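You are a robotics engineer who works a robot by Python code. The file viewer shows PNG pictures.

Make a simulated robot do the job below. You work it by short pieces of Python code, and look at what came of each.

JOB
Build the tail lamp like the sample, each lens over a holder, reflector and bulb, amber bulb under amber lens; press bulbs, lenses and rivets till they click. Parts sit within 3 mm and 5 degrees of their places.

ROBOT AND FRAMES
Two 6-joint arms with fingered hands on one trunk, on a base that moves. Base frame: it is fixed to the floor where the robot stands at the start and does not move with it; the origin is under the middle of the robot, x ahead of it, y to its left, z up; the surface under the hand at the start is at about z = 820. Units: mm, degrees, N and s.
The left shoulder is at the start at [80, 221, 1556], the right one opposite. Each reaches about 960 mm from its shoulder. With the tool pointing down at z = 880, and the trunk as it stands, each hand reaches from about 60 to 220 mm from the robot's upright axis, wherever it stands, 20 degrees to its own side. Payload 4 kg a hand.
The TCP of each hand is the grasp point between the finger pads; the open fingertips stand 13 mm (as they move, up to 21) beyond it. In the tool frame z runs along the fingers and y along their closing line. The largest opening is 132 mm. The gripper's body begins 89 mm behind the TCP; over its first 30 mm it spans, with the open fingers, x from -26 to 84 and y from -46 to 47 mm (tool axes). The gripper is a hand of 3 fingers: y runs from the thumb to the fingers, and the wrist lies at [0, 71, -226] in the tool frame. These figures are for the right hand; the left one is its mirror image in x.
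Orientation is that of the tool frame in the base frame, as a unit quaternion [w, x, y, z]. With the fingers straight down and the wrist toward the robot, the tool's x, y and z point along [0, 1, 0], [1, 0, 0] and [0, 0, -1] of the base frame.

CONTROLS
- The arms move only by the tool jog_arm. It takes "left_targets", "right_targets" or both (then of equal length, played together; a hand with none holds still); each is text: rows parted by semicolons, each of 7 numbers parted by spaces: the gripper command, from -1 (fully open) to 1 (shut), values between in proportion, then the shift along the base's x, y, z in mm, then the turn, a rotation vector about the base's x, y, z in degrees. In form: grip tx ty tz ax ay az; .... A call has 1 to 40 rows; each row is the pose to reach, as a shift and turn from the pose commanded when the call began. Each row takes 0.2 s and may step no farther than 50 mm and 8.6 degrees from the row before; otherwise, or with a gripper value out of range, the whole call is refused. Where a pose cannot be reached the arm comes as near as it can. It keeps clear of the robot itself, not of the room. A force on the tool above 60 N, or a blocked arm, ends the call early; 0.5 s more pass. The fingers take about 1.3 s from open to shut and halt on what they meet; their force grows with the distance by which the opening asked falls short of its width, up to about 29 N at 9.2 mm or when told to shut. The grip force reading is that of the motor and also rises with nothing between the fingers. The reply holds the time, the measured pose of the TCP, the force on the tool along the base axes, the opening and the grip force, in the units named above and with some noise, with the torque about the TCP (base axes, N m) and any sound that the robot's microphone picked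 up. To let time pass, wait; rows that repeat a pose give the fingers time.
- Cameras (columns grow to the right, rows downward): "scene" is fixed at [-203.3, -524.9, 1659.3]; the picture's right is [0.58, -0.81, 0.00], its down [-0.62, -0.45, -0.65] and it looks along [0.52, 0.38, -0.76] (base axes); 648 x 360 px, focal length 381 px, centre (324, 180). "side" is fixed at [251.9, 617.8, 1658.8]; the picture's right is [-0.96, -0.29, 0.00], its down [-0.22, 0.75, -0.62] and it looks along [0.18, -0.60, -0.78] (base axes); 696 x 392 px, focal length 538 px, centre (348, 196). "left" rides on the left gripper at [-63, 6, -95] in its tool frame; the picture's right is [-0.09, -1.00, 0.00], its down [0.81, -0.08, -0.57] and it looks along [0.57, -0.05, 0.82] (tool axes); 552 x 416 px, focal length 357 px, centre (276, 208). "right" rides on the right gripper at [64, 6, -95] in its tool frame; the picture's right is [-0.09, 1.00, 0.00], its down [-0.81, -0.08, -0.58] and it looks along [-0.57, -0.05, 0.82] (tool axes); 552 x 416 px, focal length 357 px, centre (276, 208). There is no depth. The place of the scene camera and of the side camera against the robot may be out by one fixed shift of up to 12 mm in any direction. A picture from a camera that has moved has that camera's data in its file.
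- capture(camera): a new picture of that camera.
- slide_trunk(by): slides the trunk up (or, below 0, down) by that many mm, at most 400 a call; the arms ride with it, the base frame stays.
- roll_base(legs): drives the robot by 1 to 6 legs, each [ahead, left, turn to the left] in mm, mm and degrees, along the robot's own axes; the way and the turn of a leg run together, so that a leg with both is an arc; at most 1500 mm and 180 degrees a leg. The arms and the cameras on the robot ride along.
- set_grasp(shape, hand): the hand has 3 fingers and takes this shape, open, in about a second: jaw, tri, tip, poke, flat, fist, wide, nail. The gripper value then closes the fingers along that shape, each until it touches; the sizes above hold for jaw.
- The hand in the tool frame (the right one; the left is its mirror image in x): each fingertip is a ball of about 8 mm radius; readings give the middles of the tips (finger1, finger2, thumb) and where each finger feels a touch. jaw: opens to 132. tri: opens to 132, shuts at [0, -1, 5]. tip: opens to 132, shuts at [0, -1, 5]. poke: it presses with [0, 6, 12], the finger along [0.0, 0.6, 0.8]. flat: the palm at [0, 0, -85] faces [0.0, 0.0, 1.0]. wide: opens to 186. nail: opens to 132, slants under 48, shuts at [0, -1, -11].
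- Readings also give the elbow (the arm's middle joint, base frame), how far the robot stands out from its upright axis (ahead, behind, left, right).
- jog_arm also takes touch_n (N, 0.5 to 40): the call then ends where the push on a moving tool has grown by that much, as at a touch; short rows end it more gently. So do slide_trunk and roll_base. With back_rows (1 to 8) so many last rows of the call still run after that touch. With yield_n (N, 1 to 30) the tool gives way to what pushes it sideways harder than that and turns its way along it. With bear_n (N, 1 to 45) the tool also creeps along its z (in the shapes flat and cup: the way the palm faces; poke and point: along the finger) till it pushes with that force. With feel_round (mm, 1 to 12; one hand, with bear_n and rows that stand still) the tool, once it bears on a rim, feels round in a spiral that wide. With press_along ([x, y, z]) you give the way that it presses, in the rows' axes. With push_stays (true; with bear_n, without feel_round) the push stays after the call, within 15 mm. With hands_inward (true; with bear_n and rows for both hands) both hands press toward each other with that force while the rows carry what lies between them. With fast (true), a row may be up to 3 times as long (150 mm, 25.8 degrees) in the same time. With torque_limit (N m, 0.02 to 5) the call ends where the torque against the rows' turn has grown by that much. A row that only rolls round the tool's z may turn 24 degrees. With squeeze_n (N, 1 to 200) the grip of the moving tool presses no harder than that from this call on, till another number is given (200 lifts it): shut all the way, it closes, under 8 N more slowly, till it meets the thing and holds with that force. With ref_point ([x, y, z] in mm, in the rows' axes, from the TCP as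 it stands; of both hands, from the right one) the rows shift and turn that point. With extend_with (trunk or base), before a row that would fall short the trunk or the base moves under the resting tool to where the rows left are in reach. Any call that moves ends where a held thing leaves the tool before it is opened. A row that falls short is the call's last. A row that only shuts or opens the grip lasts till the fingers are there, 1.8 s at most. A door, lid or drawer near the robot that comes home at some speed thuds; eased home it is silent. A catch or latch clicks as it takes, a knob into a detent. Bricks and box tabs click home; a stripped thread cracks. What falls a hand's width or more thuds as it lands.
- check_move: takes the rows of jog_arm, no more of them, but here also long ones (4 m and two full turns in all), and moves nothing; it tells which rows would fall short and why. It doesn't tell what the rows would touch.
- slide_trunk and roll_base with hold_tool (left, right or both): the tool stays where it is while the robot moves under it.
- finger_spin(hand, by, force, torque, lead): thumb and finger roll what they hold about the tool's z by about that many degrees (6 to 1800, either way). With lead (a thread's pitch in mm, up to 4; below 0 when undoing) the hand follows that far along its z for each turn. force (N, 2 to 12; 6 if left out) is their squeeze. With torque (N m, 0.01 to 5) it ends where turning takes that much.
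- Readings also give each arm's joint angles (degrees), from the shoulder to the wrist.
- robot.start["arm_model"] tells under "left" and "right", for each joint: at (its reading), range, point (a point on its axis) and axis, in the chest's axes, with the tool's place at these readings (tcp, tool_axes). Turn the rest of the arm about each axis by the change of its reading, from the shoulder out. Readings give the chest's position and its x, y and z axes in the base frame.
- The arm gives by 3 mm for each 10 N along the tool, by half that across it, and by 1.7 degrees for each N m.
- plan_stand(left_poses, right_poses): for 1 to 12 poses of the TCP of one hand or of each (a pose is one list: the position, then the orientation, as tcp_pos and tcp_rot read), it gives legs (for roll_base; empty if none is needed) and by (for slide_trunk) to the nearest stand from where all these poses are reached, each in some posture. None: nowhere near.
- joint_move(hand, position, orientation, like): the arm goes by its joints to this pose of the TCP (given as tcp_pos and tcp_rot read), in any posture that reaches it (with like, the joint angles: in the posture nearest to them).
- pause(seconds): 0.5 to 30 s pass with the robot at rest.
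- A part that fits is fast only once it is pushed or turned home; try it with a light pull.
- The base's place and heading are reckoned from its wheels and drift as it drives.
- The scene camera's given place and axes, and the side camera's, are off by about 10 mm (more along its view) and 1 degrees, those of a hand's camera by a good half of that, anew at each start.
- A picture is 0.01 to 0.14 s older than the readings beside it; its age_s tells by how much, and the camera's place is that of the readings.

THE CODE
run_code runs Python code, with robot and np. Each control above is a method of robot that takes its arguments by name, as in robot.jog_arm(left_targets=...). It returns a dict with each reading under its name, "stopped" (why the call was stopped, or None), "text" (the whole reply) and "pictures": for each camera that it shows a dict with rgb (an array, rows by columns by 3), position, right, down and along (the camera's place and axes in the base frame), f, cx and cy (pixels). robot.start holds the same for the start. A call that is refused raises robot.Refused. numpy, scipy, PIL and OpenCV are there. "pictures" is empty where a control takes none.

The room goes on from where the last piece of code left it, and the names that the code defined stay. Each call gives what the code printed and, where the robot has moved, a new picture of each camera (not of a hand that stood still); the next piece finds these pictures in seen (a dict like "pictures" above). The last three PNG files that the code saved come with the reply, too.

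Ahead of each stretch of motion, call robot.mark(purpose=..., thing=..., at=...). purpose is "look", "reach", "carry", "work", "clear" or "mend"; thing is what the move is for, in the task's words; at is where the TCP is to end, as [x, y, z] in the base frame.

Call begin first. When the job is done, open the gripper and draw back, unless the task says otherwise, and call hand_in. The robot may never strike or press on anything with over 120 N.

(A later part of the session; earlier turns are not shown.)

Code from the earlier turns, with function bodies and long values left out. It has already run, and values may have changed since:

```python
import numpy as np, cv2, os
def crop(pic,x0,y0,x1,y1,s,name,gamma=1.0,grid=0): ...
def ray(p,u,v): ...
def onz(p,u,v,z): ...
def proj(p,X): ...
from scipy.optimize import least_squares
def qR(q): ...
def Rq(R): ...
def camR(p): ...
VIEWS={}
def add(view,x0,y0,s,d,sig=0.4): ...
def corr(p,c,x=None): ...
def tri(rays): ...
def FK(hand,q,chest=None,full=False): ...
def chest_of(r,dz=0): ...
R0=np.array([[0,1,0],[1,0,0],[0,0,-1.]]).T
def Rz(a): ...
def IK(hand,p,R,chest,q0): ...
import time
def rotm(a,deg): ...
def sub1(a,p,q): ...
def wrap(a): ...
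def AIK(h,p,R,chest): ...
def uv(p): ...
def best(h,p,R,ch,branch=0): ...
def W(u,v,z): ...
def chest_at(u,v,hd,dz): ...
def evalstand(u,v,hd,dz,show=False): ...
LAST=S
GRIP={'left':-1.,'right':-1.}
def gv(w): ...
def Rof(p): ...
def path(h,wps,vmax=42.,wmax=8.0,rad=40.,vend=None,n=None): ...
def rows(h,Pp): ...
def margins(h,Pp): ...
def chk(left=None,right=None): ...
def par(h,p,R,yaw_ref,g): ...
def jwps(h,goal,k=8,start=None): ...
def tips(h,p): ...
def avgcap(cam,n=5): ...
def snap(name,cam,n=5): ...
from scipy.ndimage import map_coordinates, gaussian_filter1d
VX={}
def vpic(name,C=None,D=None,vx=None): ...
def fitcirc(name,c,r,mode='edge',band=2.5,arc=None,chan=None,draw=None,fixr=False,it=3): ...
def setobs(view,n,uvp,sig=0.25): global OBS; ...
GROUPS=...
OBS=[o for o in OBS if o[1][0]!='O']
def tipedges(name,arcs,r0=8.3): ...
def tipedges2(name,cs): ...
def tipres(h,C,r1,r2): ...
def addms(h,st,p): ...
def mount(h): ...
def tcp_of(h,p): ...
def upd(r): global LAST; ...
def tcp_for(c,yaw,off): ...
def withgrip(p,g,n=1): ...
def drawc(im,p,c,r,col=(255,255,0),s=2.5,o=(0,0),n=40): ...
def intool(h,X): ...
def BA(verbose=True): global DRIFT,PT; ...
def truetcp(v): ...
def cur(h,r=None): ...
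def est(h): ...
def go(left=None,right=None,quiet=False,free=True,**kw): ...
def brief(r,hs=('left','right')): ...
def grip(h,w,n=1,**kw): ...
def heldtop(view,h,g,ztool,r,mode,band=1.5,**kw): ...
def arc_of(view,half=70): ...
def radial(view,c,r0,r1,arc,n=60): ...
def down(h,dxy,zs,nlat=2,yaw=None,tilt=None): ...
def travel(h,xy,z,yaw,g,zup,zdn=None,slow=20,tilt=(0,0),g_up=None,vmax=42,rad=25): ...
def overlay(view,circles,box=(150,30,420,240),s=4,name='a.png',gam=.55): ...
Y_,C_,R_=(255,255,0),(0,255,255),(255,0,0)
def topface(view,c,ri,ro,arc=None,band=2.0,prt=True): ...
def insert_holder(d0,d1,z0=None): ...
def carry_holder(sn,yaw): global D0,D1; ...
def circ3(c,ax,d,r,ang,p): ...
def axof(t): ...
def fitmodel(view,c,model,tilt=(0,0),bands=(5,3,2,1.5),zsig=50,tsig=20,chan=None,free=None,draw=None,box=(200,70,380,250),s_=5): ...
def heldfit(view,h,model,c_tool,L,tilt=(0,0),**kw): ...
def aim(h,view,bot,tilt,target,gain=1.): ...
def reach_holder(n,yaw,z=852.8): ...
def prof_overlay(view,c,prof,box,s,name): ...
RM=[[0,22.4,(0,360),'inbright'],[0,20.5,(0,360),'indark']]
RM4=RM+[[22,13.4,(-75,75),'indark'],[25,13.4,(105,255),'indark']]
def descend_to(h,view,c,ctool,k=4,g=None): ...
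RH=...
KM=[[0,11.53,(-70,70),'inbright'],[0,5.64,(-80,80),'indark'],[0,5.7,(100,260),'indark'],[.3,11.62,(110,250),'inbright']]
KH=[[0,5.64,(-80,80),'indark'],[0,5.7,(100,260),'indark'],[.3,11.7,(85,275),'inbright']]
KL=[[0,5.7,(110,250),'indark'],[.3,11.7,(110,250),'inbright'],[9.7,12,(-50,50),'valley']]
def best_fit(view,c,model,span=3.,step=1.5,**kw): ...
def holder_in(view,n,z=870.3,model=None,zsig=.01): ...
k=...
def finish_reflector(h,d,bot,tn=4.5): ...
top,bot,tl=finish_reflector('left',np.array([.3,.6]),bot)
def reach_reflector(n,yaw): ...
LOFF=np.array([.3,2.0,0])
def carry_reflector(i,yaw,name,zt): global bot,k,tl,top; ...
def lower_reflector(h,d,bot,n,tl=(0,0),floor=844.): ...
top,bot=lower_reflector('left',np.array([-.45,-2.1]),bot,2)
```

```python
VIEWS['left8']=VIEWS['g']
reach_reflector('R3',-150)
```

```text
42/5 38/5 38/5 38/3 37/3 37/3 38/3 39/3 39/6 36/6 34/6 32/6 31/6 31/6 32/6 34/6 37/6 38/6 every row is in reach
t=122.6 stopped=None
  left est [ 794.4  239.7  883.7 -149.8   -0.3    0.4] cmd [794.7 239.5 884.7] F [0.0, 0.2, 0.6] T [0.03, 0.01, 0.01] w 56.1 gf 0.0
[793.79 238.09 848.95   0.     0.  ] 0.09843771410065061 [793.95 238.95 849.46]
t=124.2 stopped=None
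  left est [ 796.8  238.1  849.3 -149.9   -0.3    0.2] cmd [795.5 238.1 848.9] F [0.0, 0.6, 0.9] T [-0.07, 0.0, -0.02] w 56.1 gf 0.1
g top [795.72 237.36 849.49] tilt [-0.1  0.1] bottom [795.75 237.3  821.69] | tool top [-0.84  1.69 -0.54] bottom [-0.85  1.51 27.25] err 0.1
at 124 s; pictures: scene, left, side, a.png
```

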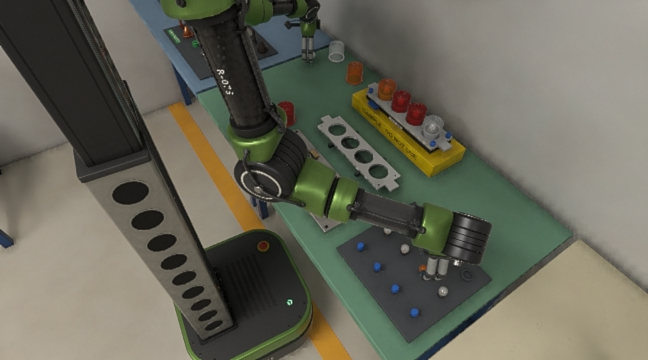

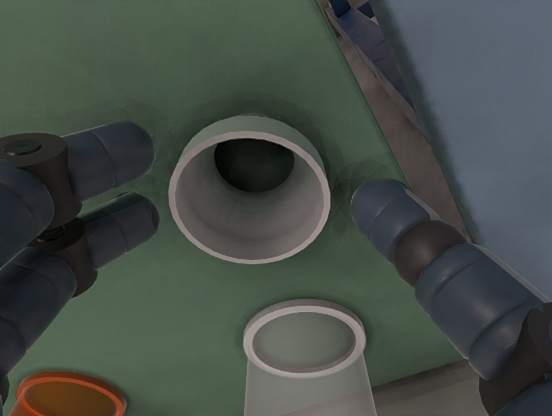

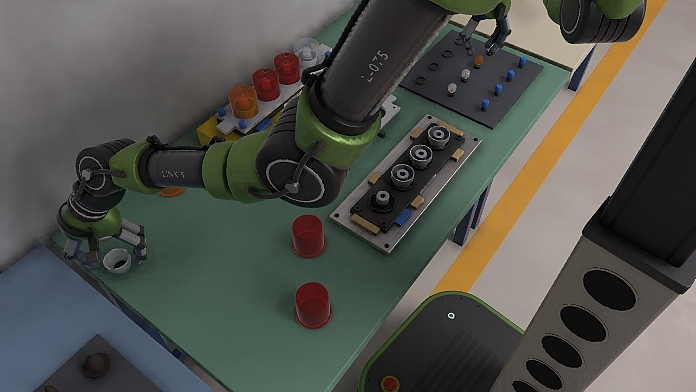

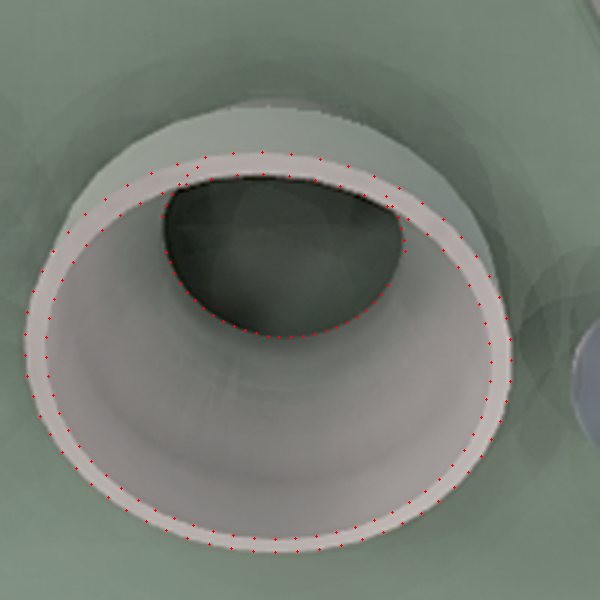

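```python
VIEWS['left9']=VIEWS['g'];LOFF=np.array([0,1.0,0])
carry_reflector(1,-192,'left10',-.6)
```

```text
39.5 6.9 [[-8.2, 22.6, 5.1], [8.9, 21.4, 5.3], [-0.8, -20.2, 4.1]]
41/6 37/6 33/6 31/6 30/6 30/6 30/6 32/6 35/6 37/3 35/3 34/3 33/3 33/3 34/3 37/3 39/3 every row is in reach
t=129.3 stopped=None
  left est [ 368.7   -8.4  902.2 -192.    -0.2   -0.3] cmd [369.   -8.1 903. ] F [-0.1, 0.1, -0.7] T [0.0, 0.02, 0.0] w 39.1 gf 7.1
   > left_touch: [[-9.0, 22.9, 5.5], [9.0, 21.7, 4.9], [-0.9, -21.2, 3.4]]
g top [366.48  -6.85 903.3 ] tilt [-1.8 -0.1] bottom [367.37  -6.81 875.52] | tool top [-0.62  2.27 -0.97] bottom [-0.89  1.56 26.82] err 0.12
[368.21  -7.83 870.4 ] 0.41259348299494303 shift [ 0.84 -1.02]
by neighbour [367.28  -8.47 870.43] 0.325458574433466
at 129 s; pictures: scene, left, side, a.png
```

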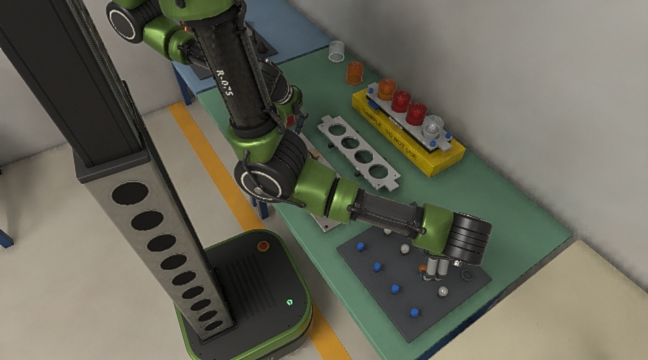

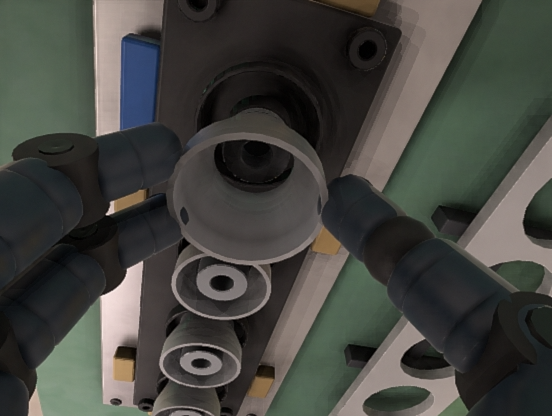

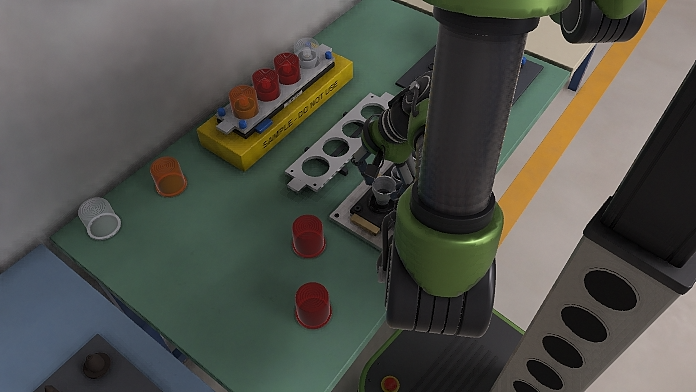

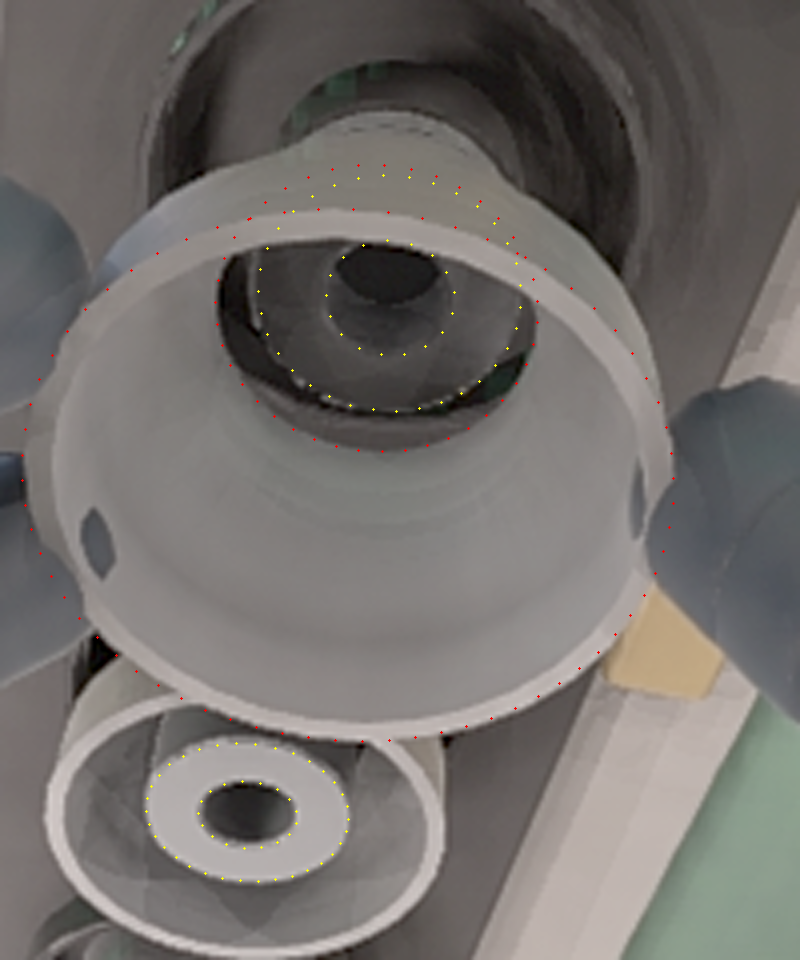

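```python
top,bot=lower_reflector('left',np.array([1.35,-1.15]),bot,1,tl=(-1.8,-.1))
```

```text
t=133.2 stopped=stopped in row 16 (left hand): the force on the tool changed by as much as was asked; the commanded pose now lies on the row's line, as far along as the tool got
  left est [ 370.8   -9.6  872.1 -192.1   -0.1    1.7] cmd [370.8  -9.6 872.1] F [-0.1, 0.3, 2.2] T [0.04, 0.02, -0.04] w 39.5 gf 6.8
   > left_touch: [[-8.0, 22.2, 4.6], [8.9, 21.9, 5.5], [-0.7, -20.8, 3.5]]
   > stopped in row 16 (left hand): the force on the tool changed by as much as was asked; the commanded pose now lies on the row's line, as far along as the tool got
g top [368.92  -9.19 873.08] tilt [0.2 0.3] bottom [368.82  -9.36 845.28] | tool top [-0.6   2.15 -1.28] bottom [-0.63  1.43 26.52] err 0.1
holder [368.67  -7.83 871.62] 0.18702995559647795 [-0.15  1.53 26.34]
at 133 s; pictures: scene, left, side
```

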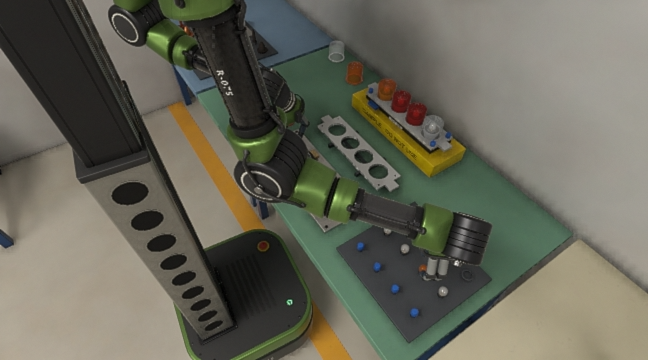

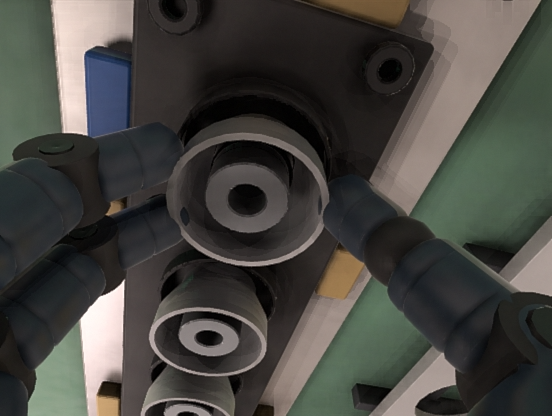

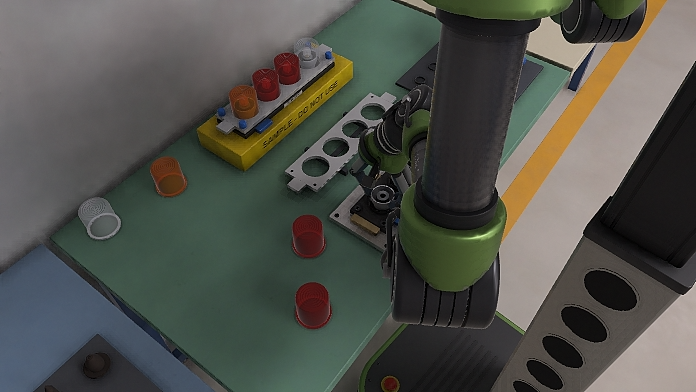

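```python
VIEWS['left11']=VIEWS['g']
b=PT['b1f']
def ladder(view,c,prof,box,s,name,gam=.7):
    overlay(view,[([c[0],c[1],z],r_,col) for z,r_,col in prof],box,s,name,gam)
prof=[(827.4,7.5,C_),(835,7.5,C_),(841,5,Y_),(850,9,R_),(855,9,R_),(862,2,R_)]
ladder('right4',b,prof,(265,235,355,345),9,'a.png')
crop(VIEWS['right7']['pic'],140,260,360,400,6,'b.png',.7,10)
crop(VIEWS['left2']['pic'],90,255,270,385,7,'c.png',.7,10)
```

```text
at 133 s; pictures: a.png, b.png, c.png
```

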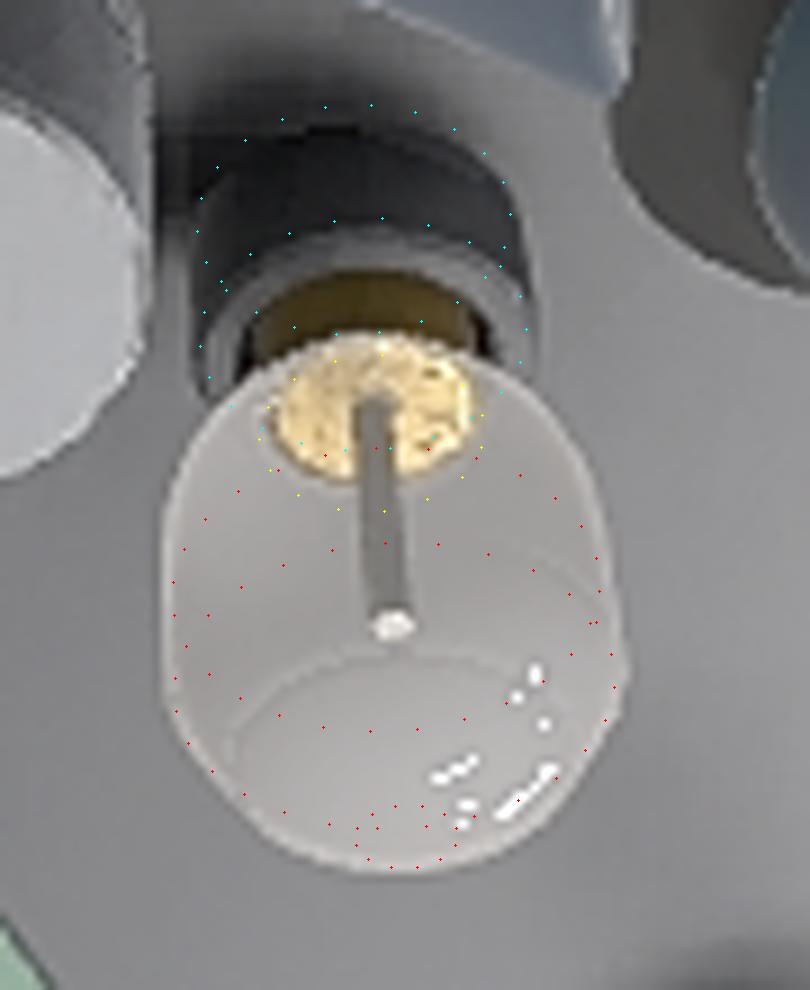

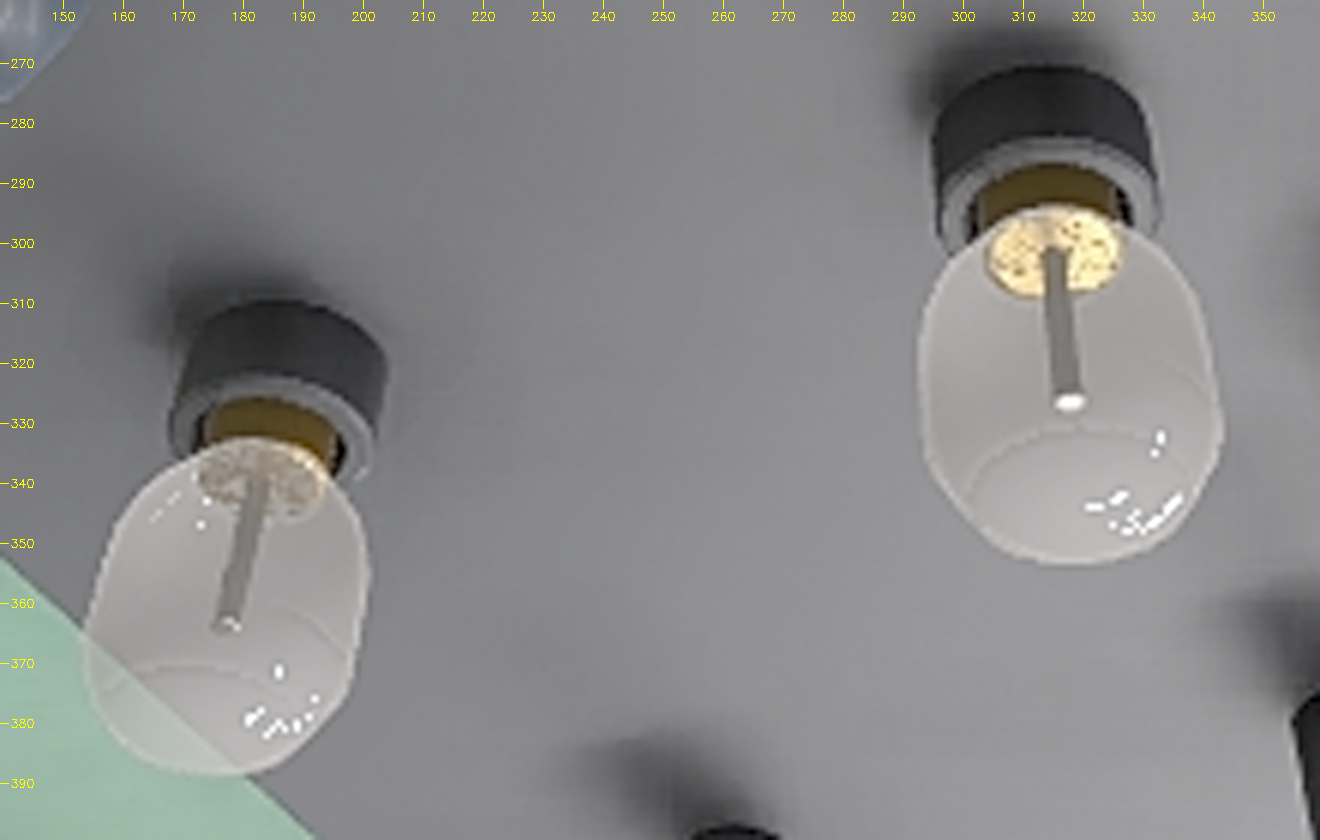

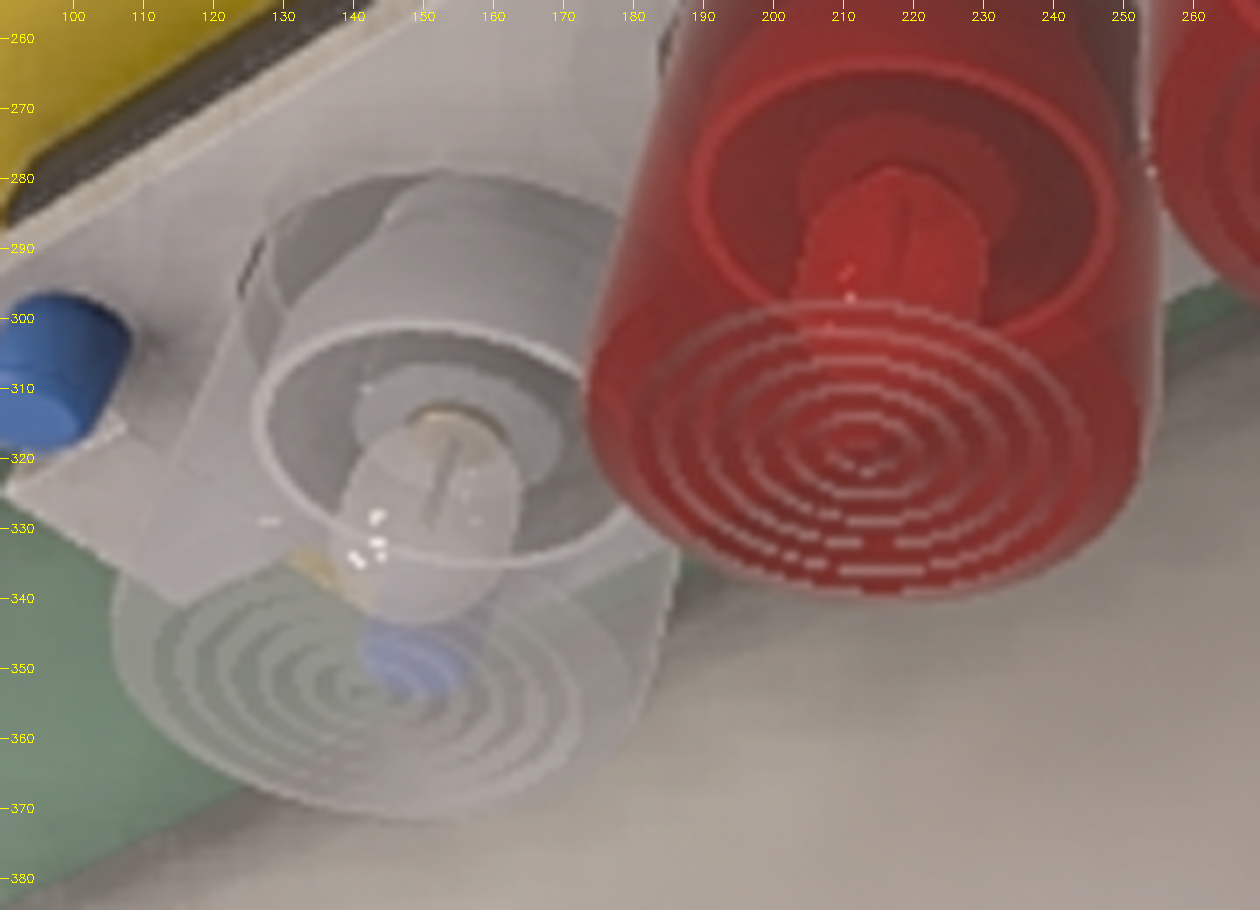

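```python
ang=np.degrees(np.arctan2(*(PT['S1']-PT['S4'])[1::-1]))-90;print('housing heading',ang,np.degrees(np.arctan2(*(PT['H1']+PT['H2']-PT['H3']-PT['H4'])[1::-1]))-90,'bezel',np.degrees(np.arctan2(*(PT['B1']+PT['B2']-PT['B3']-PT['B4'])[1::-1]))-90)
U_=np.array([np.cos(np.radians(ang)),np.sin(np.radians(ang)),0]);V_=np.array([-U_[1],U_[0],0])
for v,q in (('left1',(280,337.7)),('left1',(460,321)),('left3',(244,381)),('left3',(540,272)),('left9',(380,383)),('left9',(465,361)),('right0',(470,135))): print(v,uv(onz(vpic(v),*q,822)))
print({n:uv(PT[n]).tolist() for n in ('Lc','La','L1','L2')})
La=PT['La']
prof=[(822,30,C_),(825,30,C_),(825,26,Y_),(880,27,R_)]
ladder('left3',La,prof,(290,215,420,365),7,'a.png')
ladder('left4',La,prof,(305,305,450,416),7,'b.png')
crop(VIEWS['preR3']['pic'],200,180,420,416,4,'c.png',.7,10)
```

```text
housing heading -21.588877717040262 -21.580417175572848 bezel -21.56630058459153
left1 [816. 211. 822.]
left1 [816. 432. 822.]
left3 [814. 178. 822.]
left3 [812. 445. 822.]
left9 [813. 492. 822.]
left9 [816. 540. 822.]
right0 [ 796. -178.  822.]
{'Lc': [750.0, 477.0, 880.0], 'La': [725.0, 330.0, 880.0], 'L1': [411.0, 271.0, 880.0], 'L2': [316.0, 374.0, 880.0]}
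at 133 s; pictures: a.png, b.png, c.png
```

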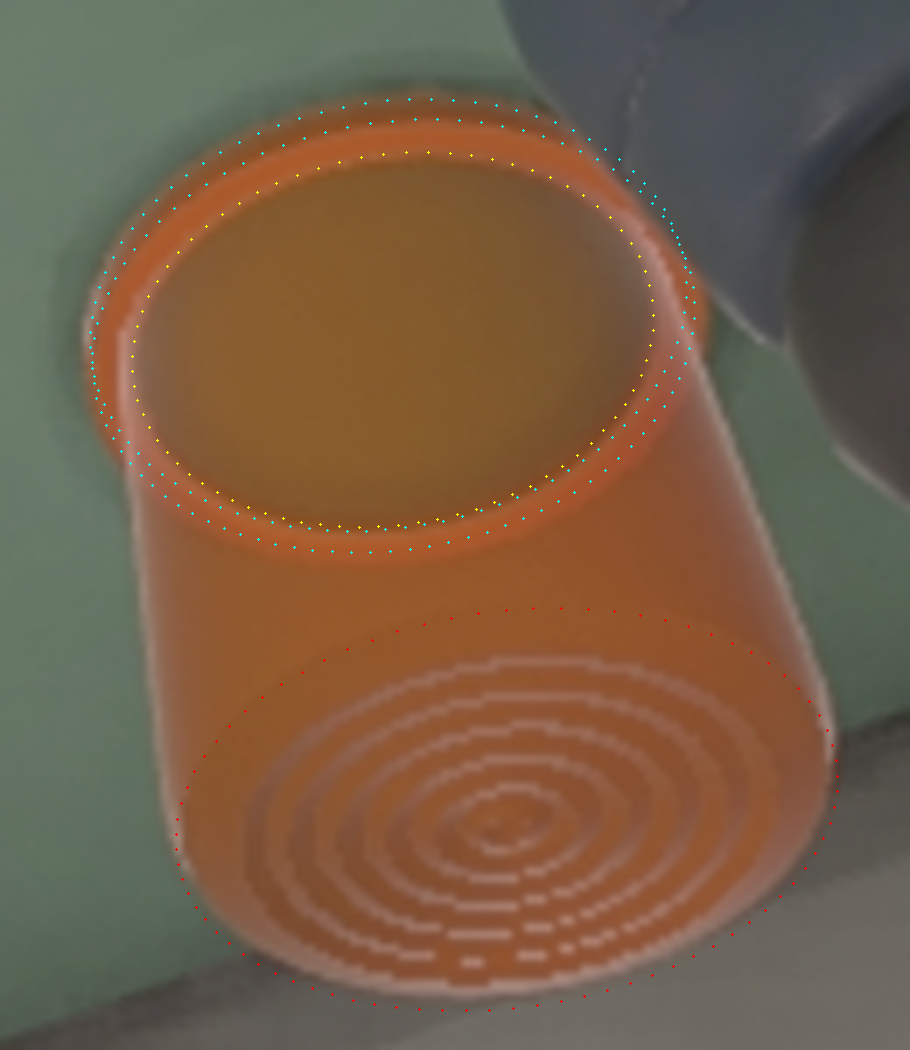

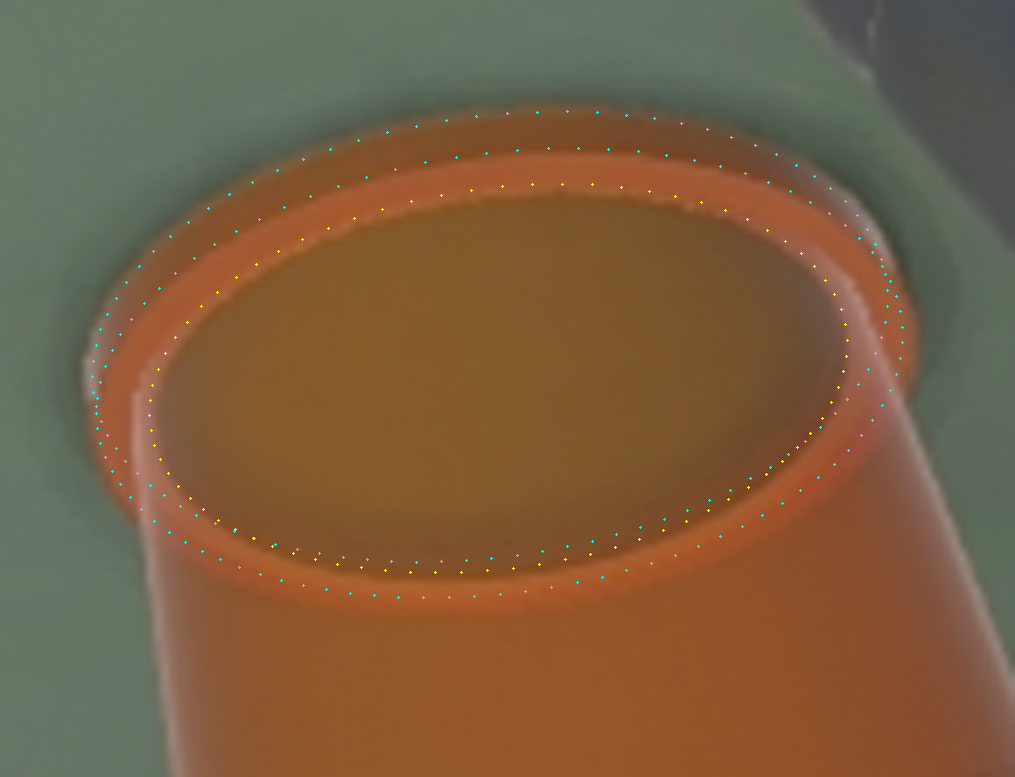

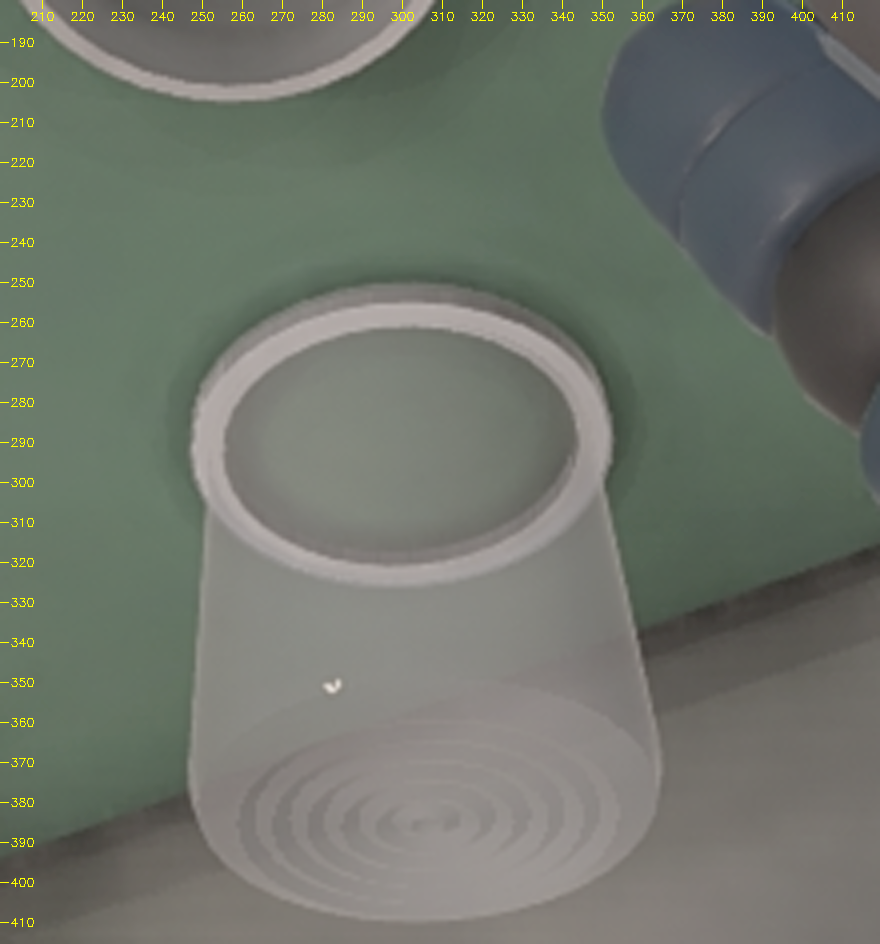

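```python
ch=chest_of(LAST)
for yaw in (-130,-135,-140,-145,-150): print(yaw,[ '%.0f/%d'%best('left',np.r_[PT['Lc'][:2],z],Rz(yaw)@R0,ch)[1:] for z in (860,870,880,920)])
for ty in (-5,-10): print('tilt',ty,[ '%.0f/%d'%best('left',np.r_[PT['Lc'][:2],z],Rof([0,0,0,-140,0,ty]),ch)[1:] for z in (860,870,880,920)])
print(onz(vpic('right16'),130+593/4,20+464/4,851.5),PT['b3'])
c=np.r_[PT['Lc'][:2],872,-140,0,0,gv(72)];print(robot.check_move(left_targets=rows('left',[c]))['text'])
```

```text
-130 ['-99/-1', '-99/-1', '-99/-1', '33/3']
-135 ['-99/-1', '-99/-1', '-99/-1', '36/3']
-140 ['-99/-1', '-99/-1', '-99/-1', '39/3']
-145 ['-99/-1', '-99/-1', '19/3', '41/3']
-150 ['-99/-1', '-99/-1', '24/3', '43/3']
tilt -5 ['-99/-1', '21/3', '29/3', '46/3']
tilt -10 ['25/3', '32/3', '37/3', '51/3']
[ 239.96 -494.69  851.5 ] [ 240.78 -495.66  850.66]
left hand would fall short: row 1 (row 1: the arm is stretched; short by 6.0 mm and 1.0 degrees; the last pose is in reach with the trunk moved by -100.0 mm; with extend_with the robot looks for a place from which the rows are in reach)
left fingertips at the last pose, as now bent (base frame): [[844.0, 159.0, 866.0], [859.0, 140.0, 866.0], [893.0, 184.0, 867.0]]
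at 133 s; pictures: scene, side
```

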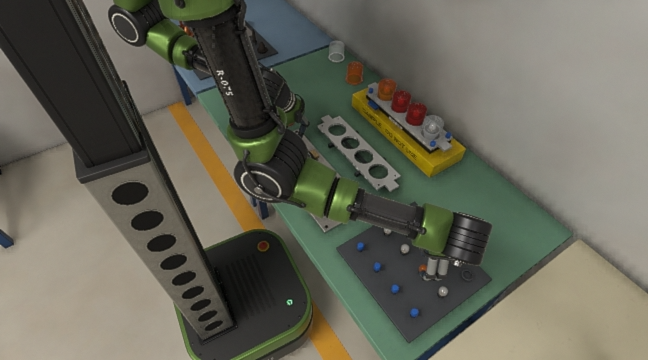

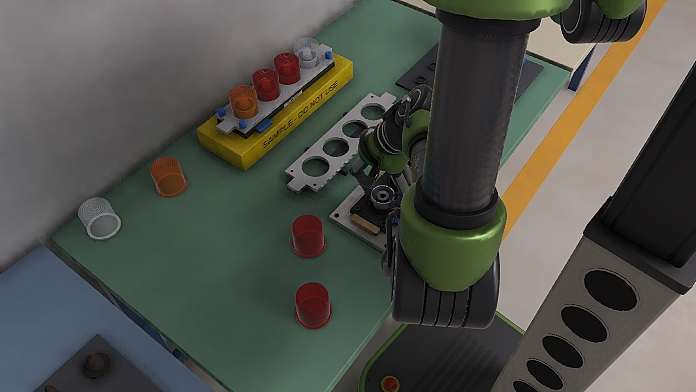

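```python
robot.mark(purpose='clear',thing='reflector',at=cur('left')[:3].tolist())
grip('left',52,quiet=True)
yaw=-139;xy=tcp_for(PT['Lc'],yaw,(0,.8))
pl=travel('left',xy,920,yaw,gv(72),935,940,slow=0)
c=onz(vpic('right16'),130+593/4,20+464/4,851.3)
pr=descend_to('right','right16',c,(-.2,2.3,3.6),8,g=gv(26));print(pr[-1]);chk(pl,pr)
robot.mark(purpose='reach',thing='amber bulb',at=pr[-1][:3].tolist())
r=go(pl,pr);snap('preLc','left');snap('g','right')
crop(VIEWS['g']['pic'],210,90,370,230,7,'a.png',0.7,10)
```

```text
[ 243.87 -492.16  855.56 -145.      0.03    0.06    0.61]
left 17 42/3 36/3 33/3 34/3 35/3 37/3 40/3 42/6 41/6 41/6 42/6 44/6 47/6 50/6 51/3 41/3 38/3
right 8 20/5 21/5 21/5 22/5 23/5 23/5 23/5 23/5
every row is in reach
left fingertips at the last pose, as now bent (base frame): [[840.0, 155.0, 914.0], [855.0, 136.0, 914.0], [899.0, 190.0, 915.0]]
right fingertips at the last pose, as now bent (base frame): [[229.0, -517.0, 850.0], [215.0, -498.0, 850.0], [265.0, -478.0, 850.0]]
t=138.4 stopped=None
  left est [ 872.5  167.3  918.9 -138.9   -0.     0.1] cmd [872.9 167.7 919.7] F [0.4, -0.3, 0.4] T [0.01, -0.02, 0.0] w 70.6 gf 0.2
  right est [ 242.5 -492.6  854.7 -145.    -0.     0.2] cmd [ 243.5 -492.3  855.4] F [0.9, 0.0, -0.7] T [-0.01, -0.01, 0.02] w 24.8 gf 0.0
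at 138 s; pictures: scene, right, left, side, a.png
```

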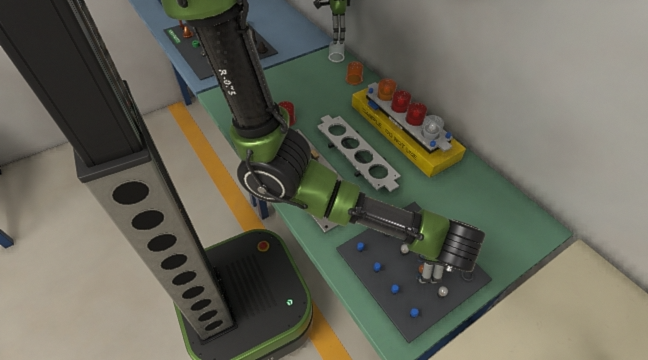

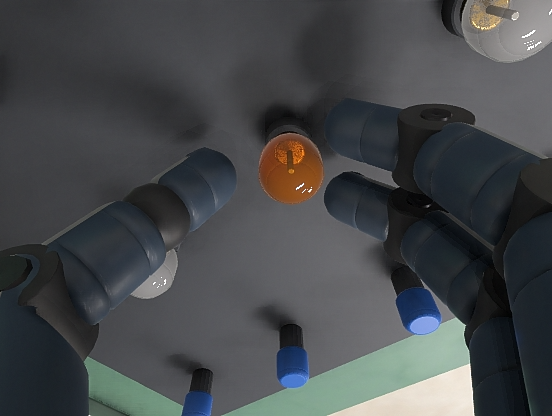

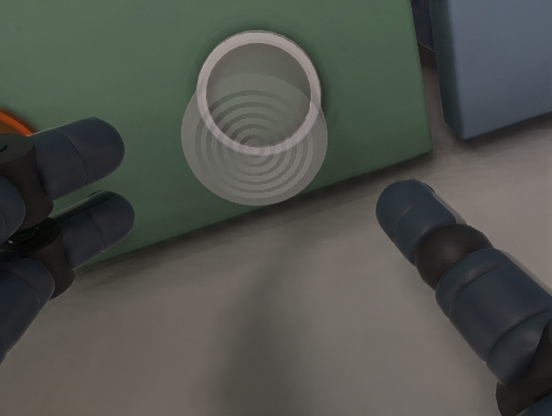

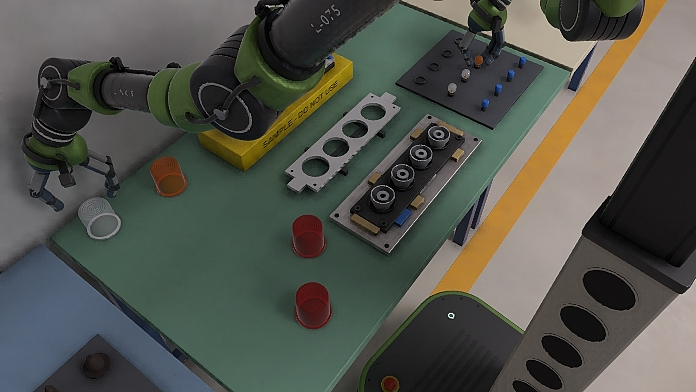

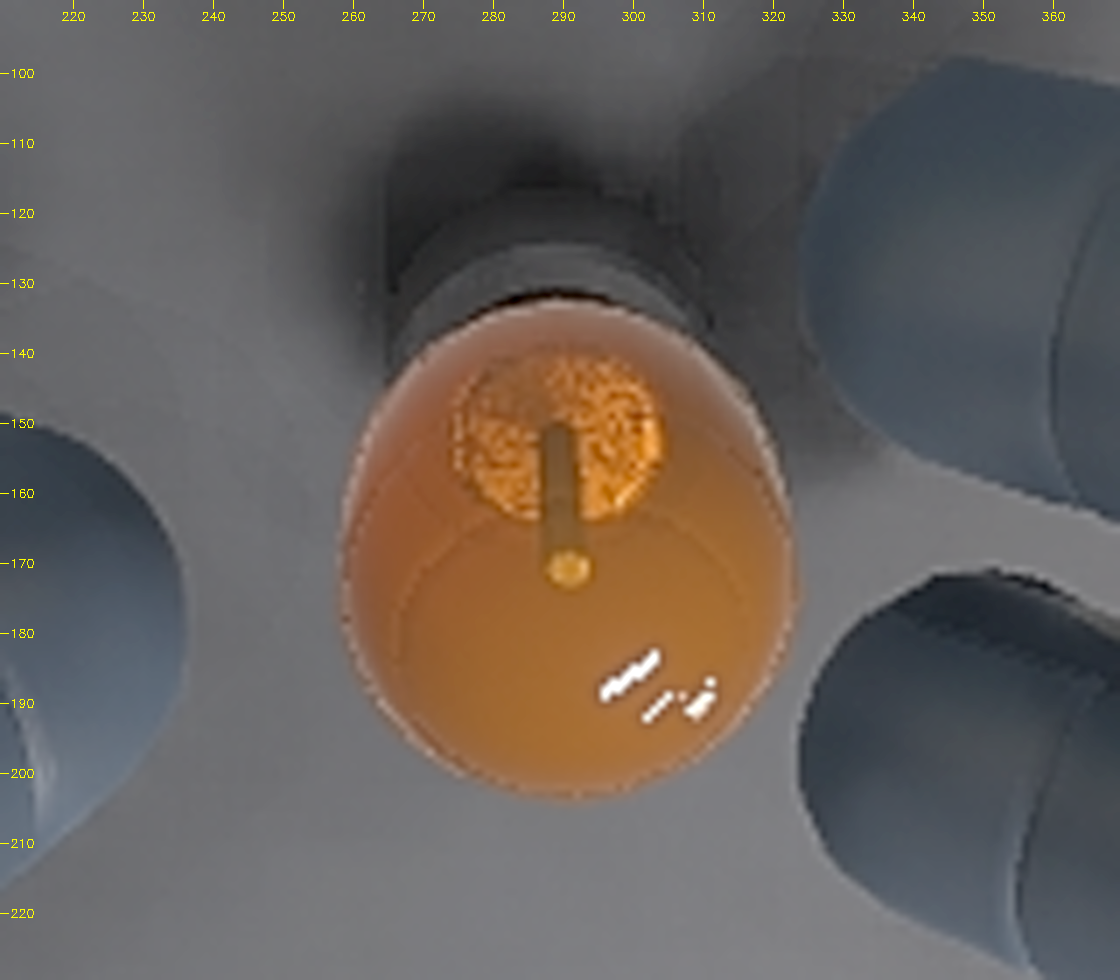

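```python
VIEWS['right17']=VIEWS['g']
add('right4',265,235,9,dict(b1d=(372,410),b1f=(393,625)));add('right5',130,60,4,dict(b1d=(728,702)));add('right3',0,0,2.5,dict(b1d=(735,516)))
OBS=[o for i,o in enumerate(OBS) if not any(o[:2]==q[:2] for q in OBS[i+1:])]
add('right7',140,260,6,dict(b1f=(229,623),b1d=(260,478),b2f=(1069,402),b2d=(1055,253)))
setobs('right7','Hb',proj(vpic('right7'),fitcirc('right7',PT['Hb'],5.7,'indark',2.5)[0]))
x,e=best_fit('right7',PT['Hd'],KM,span=2,step=2,tsig=.01,zsig=.01);print(x,e);setobs('right7','Hd',proj(vpic('right7'),x[:3]),.5)
x,e=fitmodel('right11',PT['Hd'],KM,tsig=.01,zsig=.01);setobs('right11','Hd',proj(vpic('right11'),x[:3]))
x,e=fitmodel('right9',PT['Hc'],KM,bands=(8,4,2,1.5),tsig=.01,zsig=.01);setobs('right9','Hc',proj(vpic('right9'),x[:3]))
add('right17',210,90,7,dict(b3f=(569,568),b3d=(558,436)));add('right16',130,20,4,dict(b3f=(593,464),b3d=(590,412)))
crop(VIEWS['right11']['pic'],120,230,330,380,5,'a.png',.7,10)
crop(VIEWS['right17']['pic'],170,255,460,416,4,'b.png',.7,10)
crop(VIEWS['right16']['pic'],120,220,430,416,4,'c.png',.7,10)
```

```text
[ 215.   -443.77  854.71    0.     -0.  ] 0.169579982366864
at 138 s; pictures: a.png, b.png, c.png
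```

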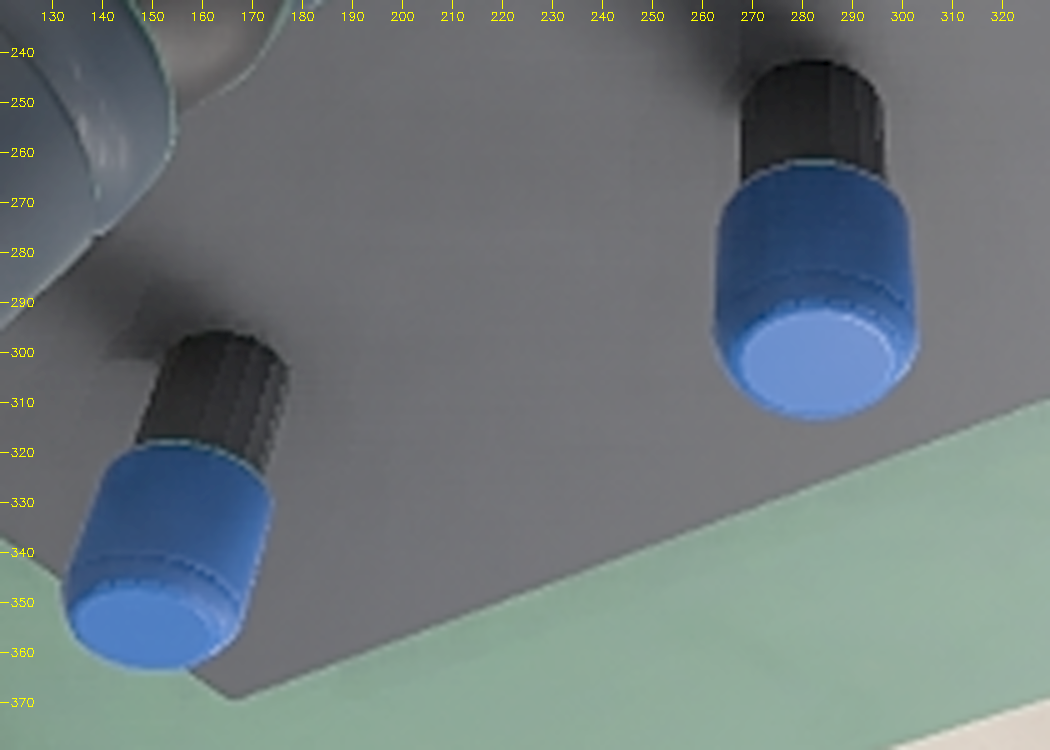

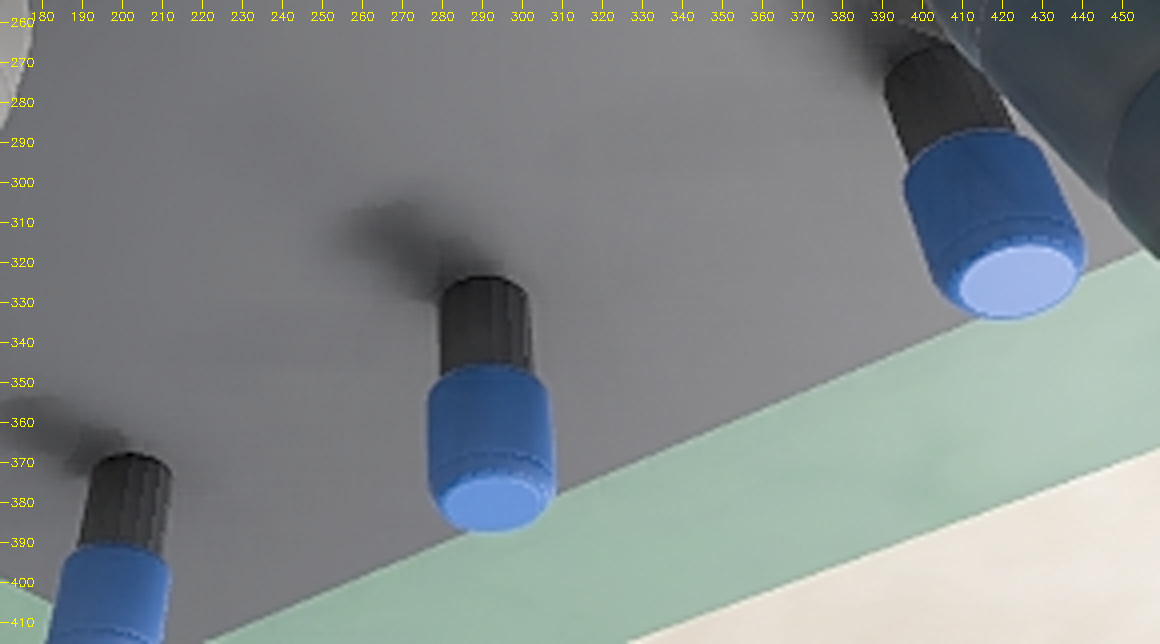

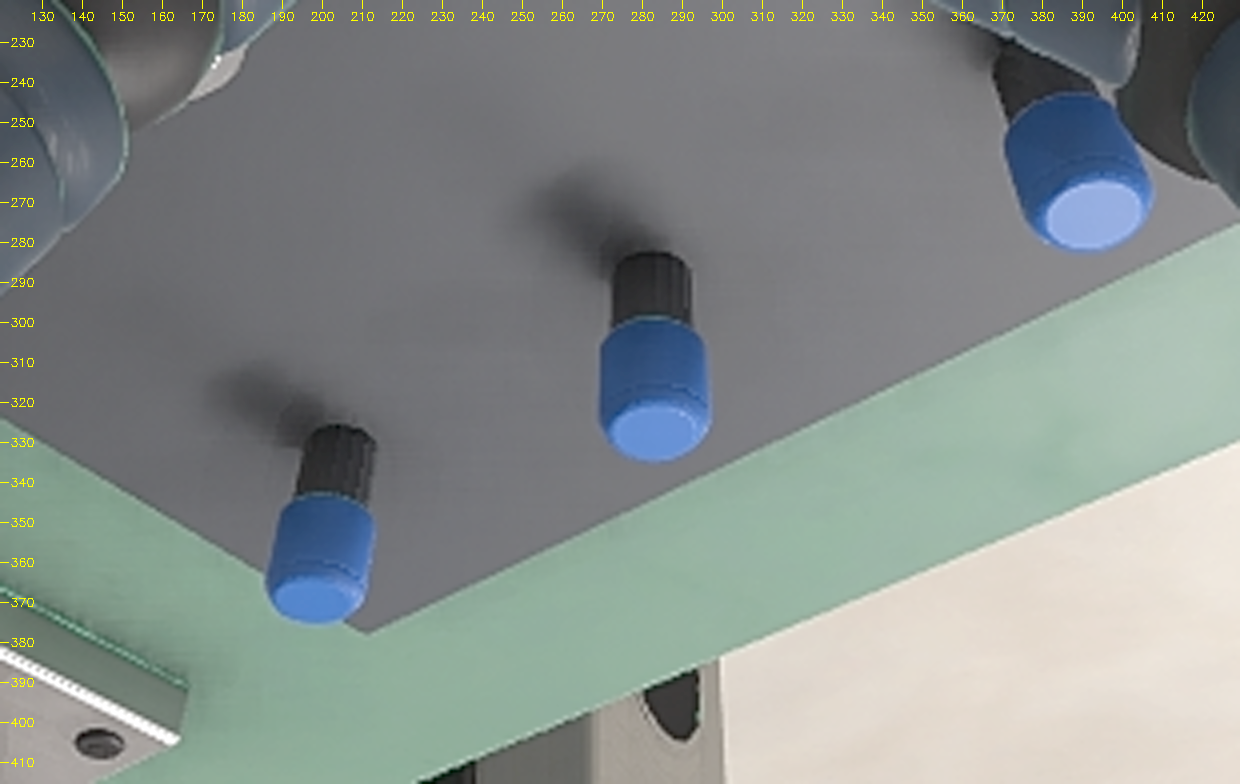

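```python
add('right11',120,230,5,dict(r2t=(817,361),r1t=(150,623),M2=(235,700)))
add('right17',170,255,4,dict(r3t=(1018,280),r2t=(491,502)))
add('right16',120,220,4,dict(r3t=(1095,215),r2t=(654,430),r1t=(314,600),M2=(367,633),F2=(99,744)))
GROUPS+= [['r1t','r2t','r3t','r4t'],['b1f','b2f','b3f','b4f'],['b1d','b2d','b3d']]
t=time.time();BA(0);print(time.time()-t)
for n in ('b1f','b1d','b2f','b2d','b3f','b3d','r1t','r2t','r3t'): print(n,PT[n])
for v in ('right16','right17'): print(v,camR(VIEWS[v]['pic'])@VX[v][:3])
Pt,Rt=truetcp('right17');print('filament in tool',Rt.T@(PT['b3f']-Pt),Rt.T@(PT['b3d']-Pt))
from scipy.spatial import ConvexHull
def silh(p,c,ax,prof,angs):
    """support function of the outline of a convex body of revolution, along picture directions angs (deg; -90 is up)"""
    e1=np.cross(ax,[0,1,0]);e1/=np.linalg.norm(e1);e2=np.cross(ax,e1);t=np.radians(np.arange(0,360,3))[:,None]
    ring=np.cos(t)*e1+np.sin(t)*e2
    Q=proj(p,np.concatenate([c+ax*z+r_*ring for z,r_ in prof]));N=np.stack([np.cos(np.radians(angs)),np.sin(np.radians(angs))],1)
    D=Q@N.T;j=D.argmax(0);return Q[j],N
def sil_edges(view,q,n,b,chan=None,mode='edge'):
    im=VIEWS[view]['pic']['rgb'].astype(float);tt=np.arange(-b,b+.01,.1);Q=q[:,None]+n[:,None]*tt[None,:,None]-.5
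    I=np.stack([map_coordinates(im[...,ch],[Q[...,1],Q[...,0]],order=3,mode='nearest') for ch in range(3)],-1)
    G=gaussian_filter1d(I,6,axis=1,order=1,mode='nearest');Sg=np.linalg.norm(G,axis=-1) if mode=='edge' else -G.sum(-1)
    j=Sg.argmax(1);return q+n*tt[j][:,None],(j>0)&(j<len(tt)-1)
BZ=[-12,-9.5,-6,3.5,8,10.3];BR=np.array([5,8,9.3,9.3,7,3.])
angs=np.arange(0,360,6.);data=[('right4','b1f'),('right5','b1f'),('right7','b2f'),('right7','b1f'),('right17','b3f'),('right16','b3f')]
x=np.r_[BR[1:],BZ[1:]]
mk=lambda x:list(zip(np.r_[-12,x[5:]],np.r_[5,x[:5]]))
for b in (4,2.5,1.5):
    E=[]
    for v,n in data:
        q,N=silh(vpic(v),PT[n],np.array([0,0,1.]),mk(x),angs);E.append(sil_edges(v,q,N,b,mode='inbright' if n!='b3f' else 'edge'))
    def f(x):
        return np.concatenate([((silh(vpic(v),PT[n],np.array([0,0,1.]),mk(x),angs)[0]-e)*N).sum(1)[ok] for (v,n),(e,ok) in zip(data,E)]+[(x-np.r_[BR[1:],BZ[1:]])/1.5])
    s=least_squares(f,x,loss='cauchy',f_scale=.5,diff_step=1e-3);x=s.x
BPROF=mk(x);print(np.round(BPROF,2),np.median(np.abs(s.fun)))
```

```text
7.4964892864227295
b1f [ 287.52 -376.1   851.37]
b1d [ 287.74 -376.04  839.54]
b2f [ 263.8  -435.33  851.37]
b2d [ 264.06 -435.76  839.54]
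b3f [ 240.27 -494.96  851.36]
b3d [ 240.51 -495.07  839.55]
r1t [ 208.7  -345.17  855.14]
r2t [ 185.11 -404.21  855.14]
r3t [ 161.14 -463.75  855.13]
right16 [ 0.18  0.   -0.32]
right17 [-0.06 -0.16 -0.2 ]
filament in tool [0.45 2.91 3.03] [ 0.71  2.74 14.85]
[[-12.     5.  ]
 [ -8.23   8.33]
 [ -5.64   9.29]
 [  2.19   9.47]
 [  7.57   6.41]
 [  7.16   6.84]] 0.2571018731207188
at 138 s; pictures: none, as the robot has not moved
```

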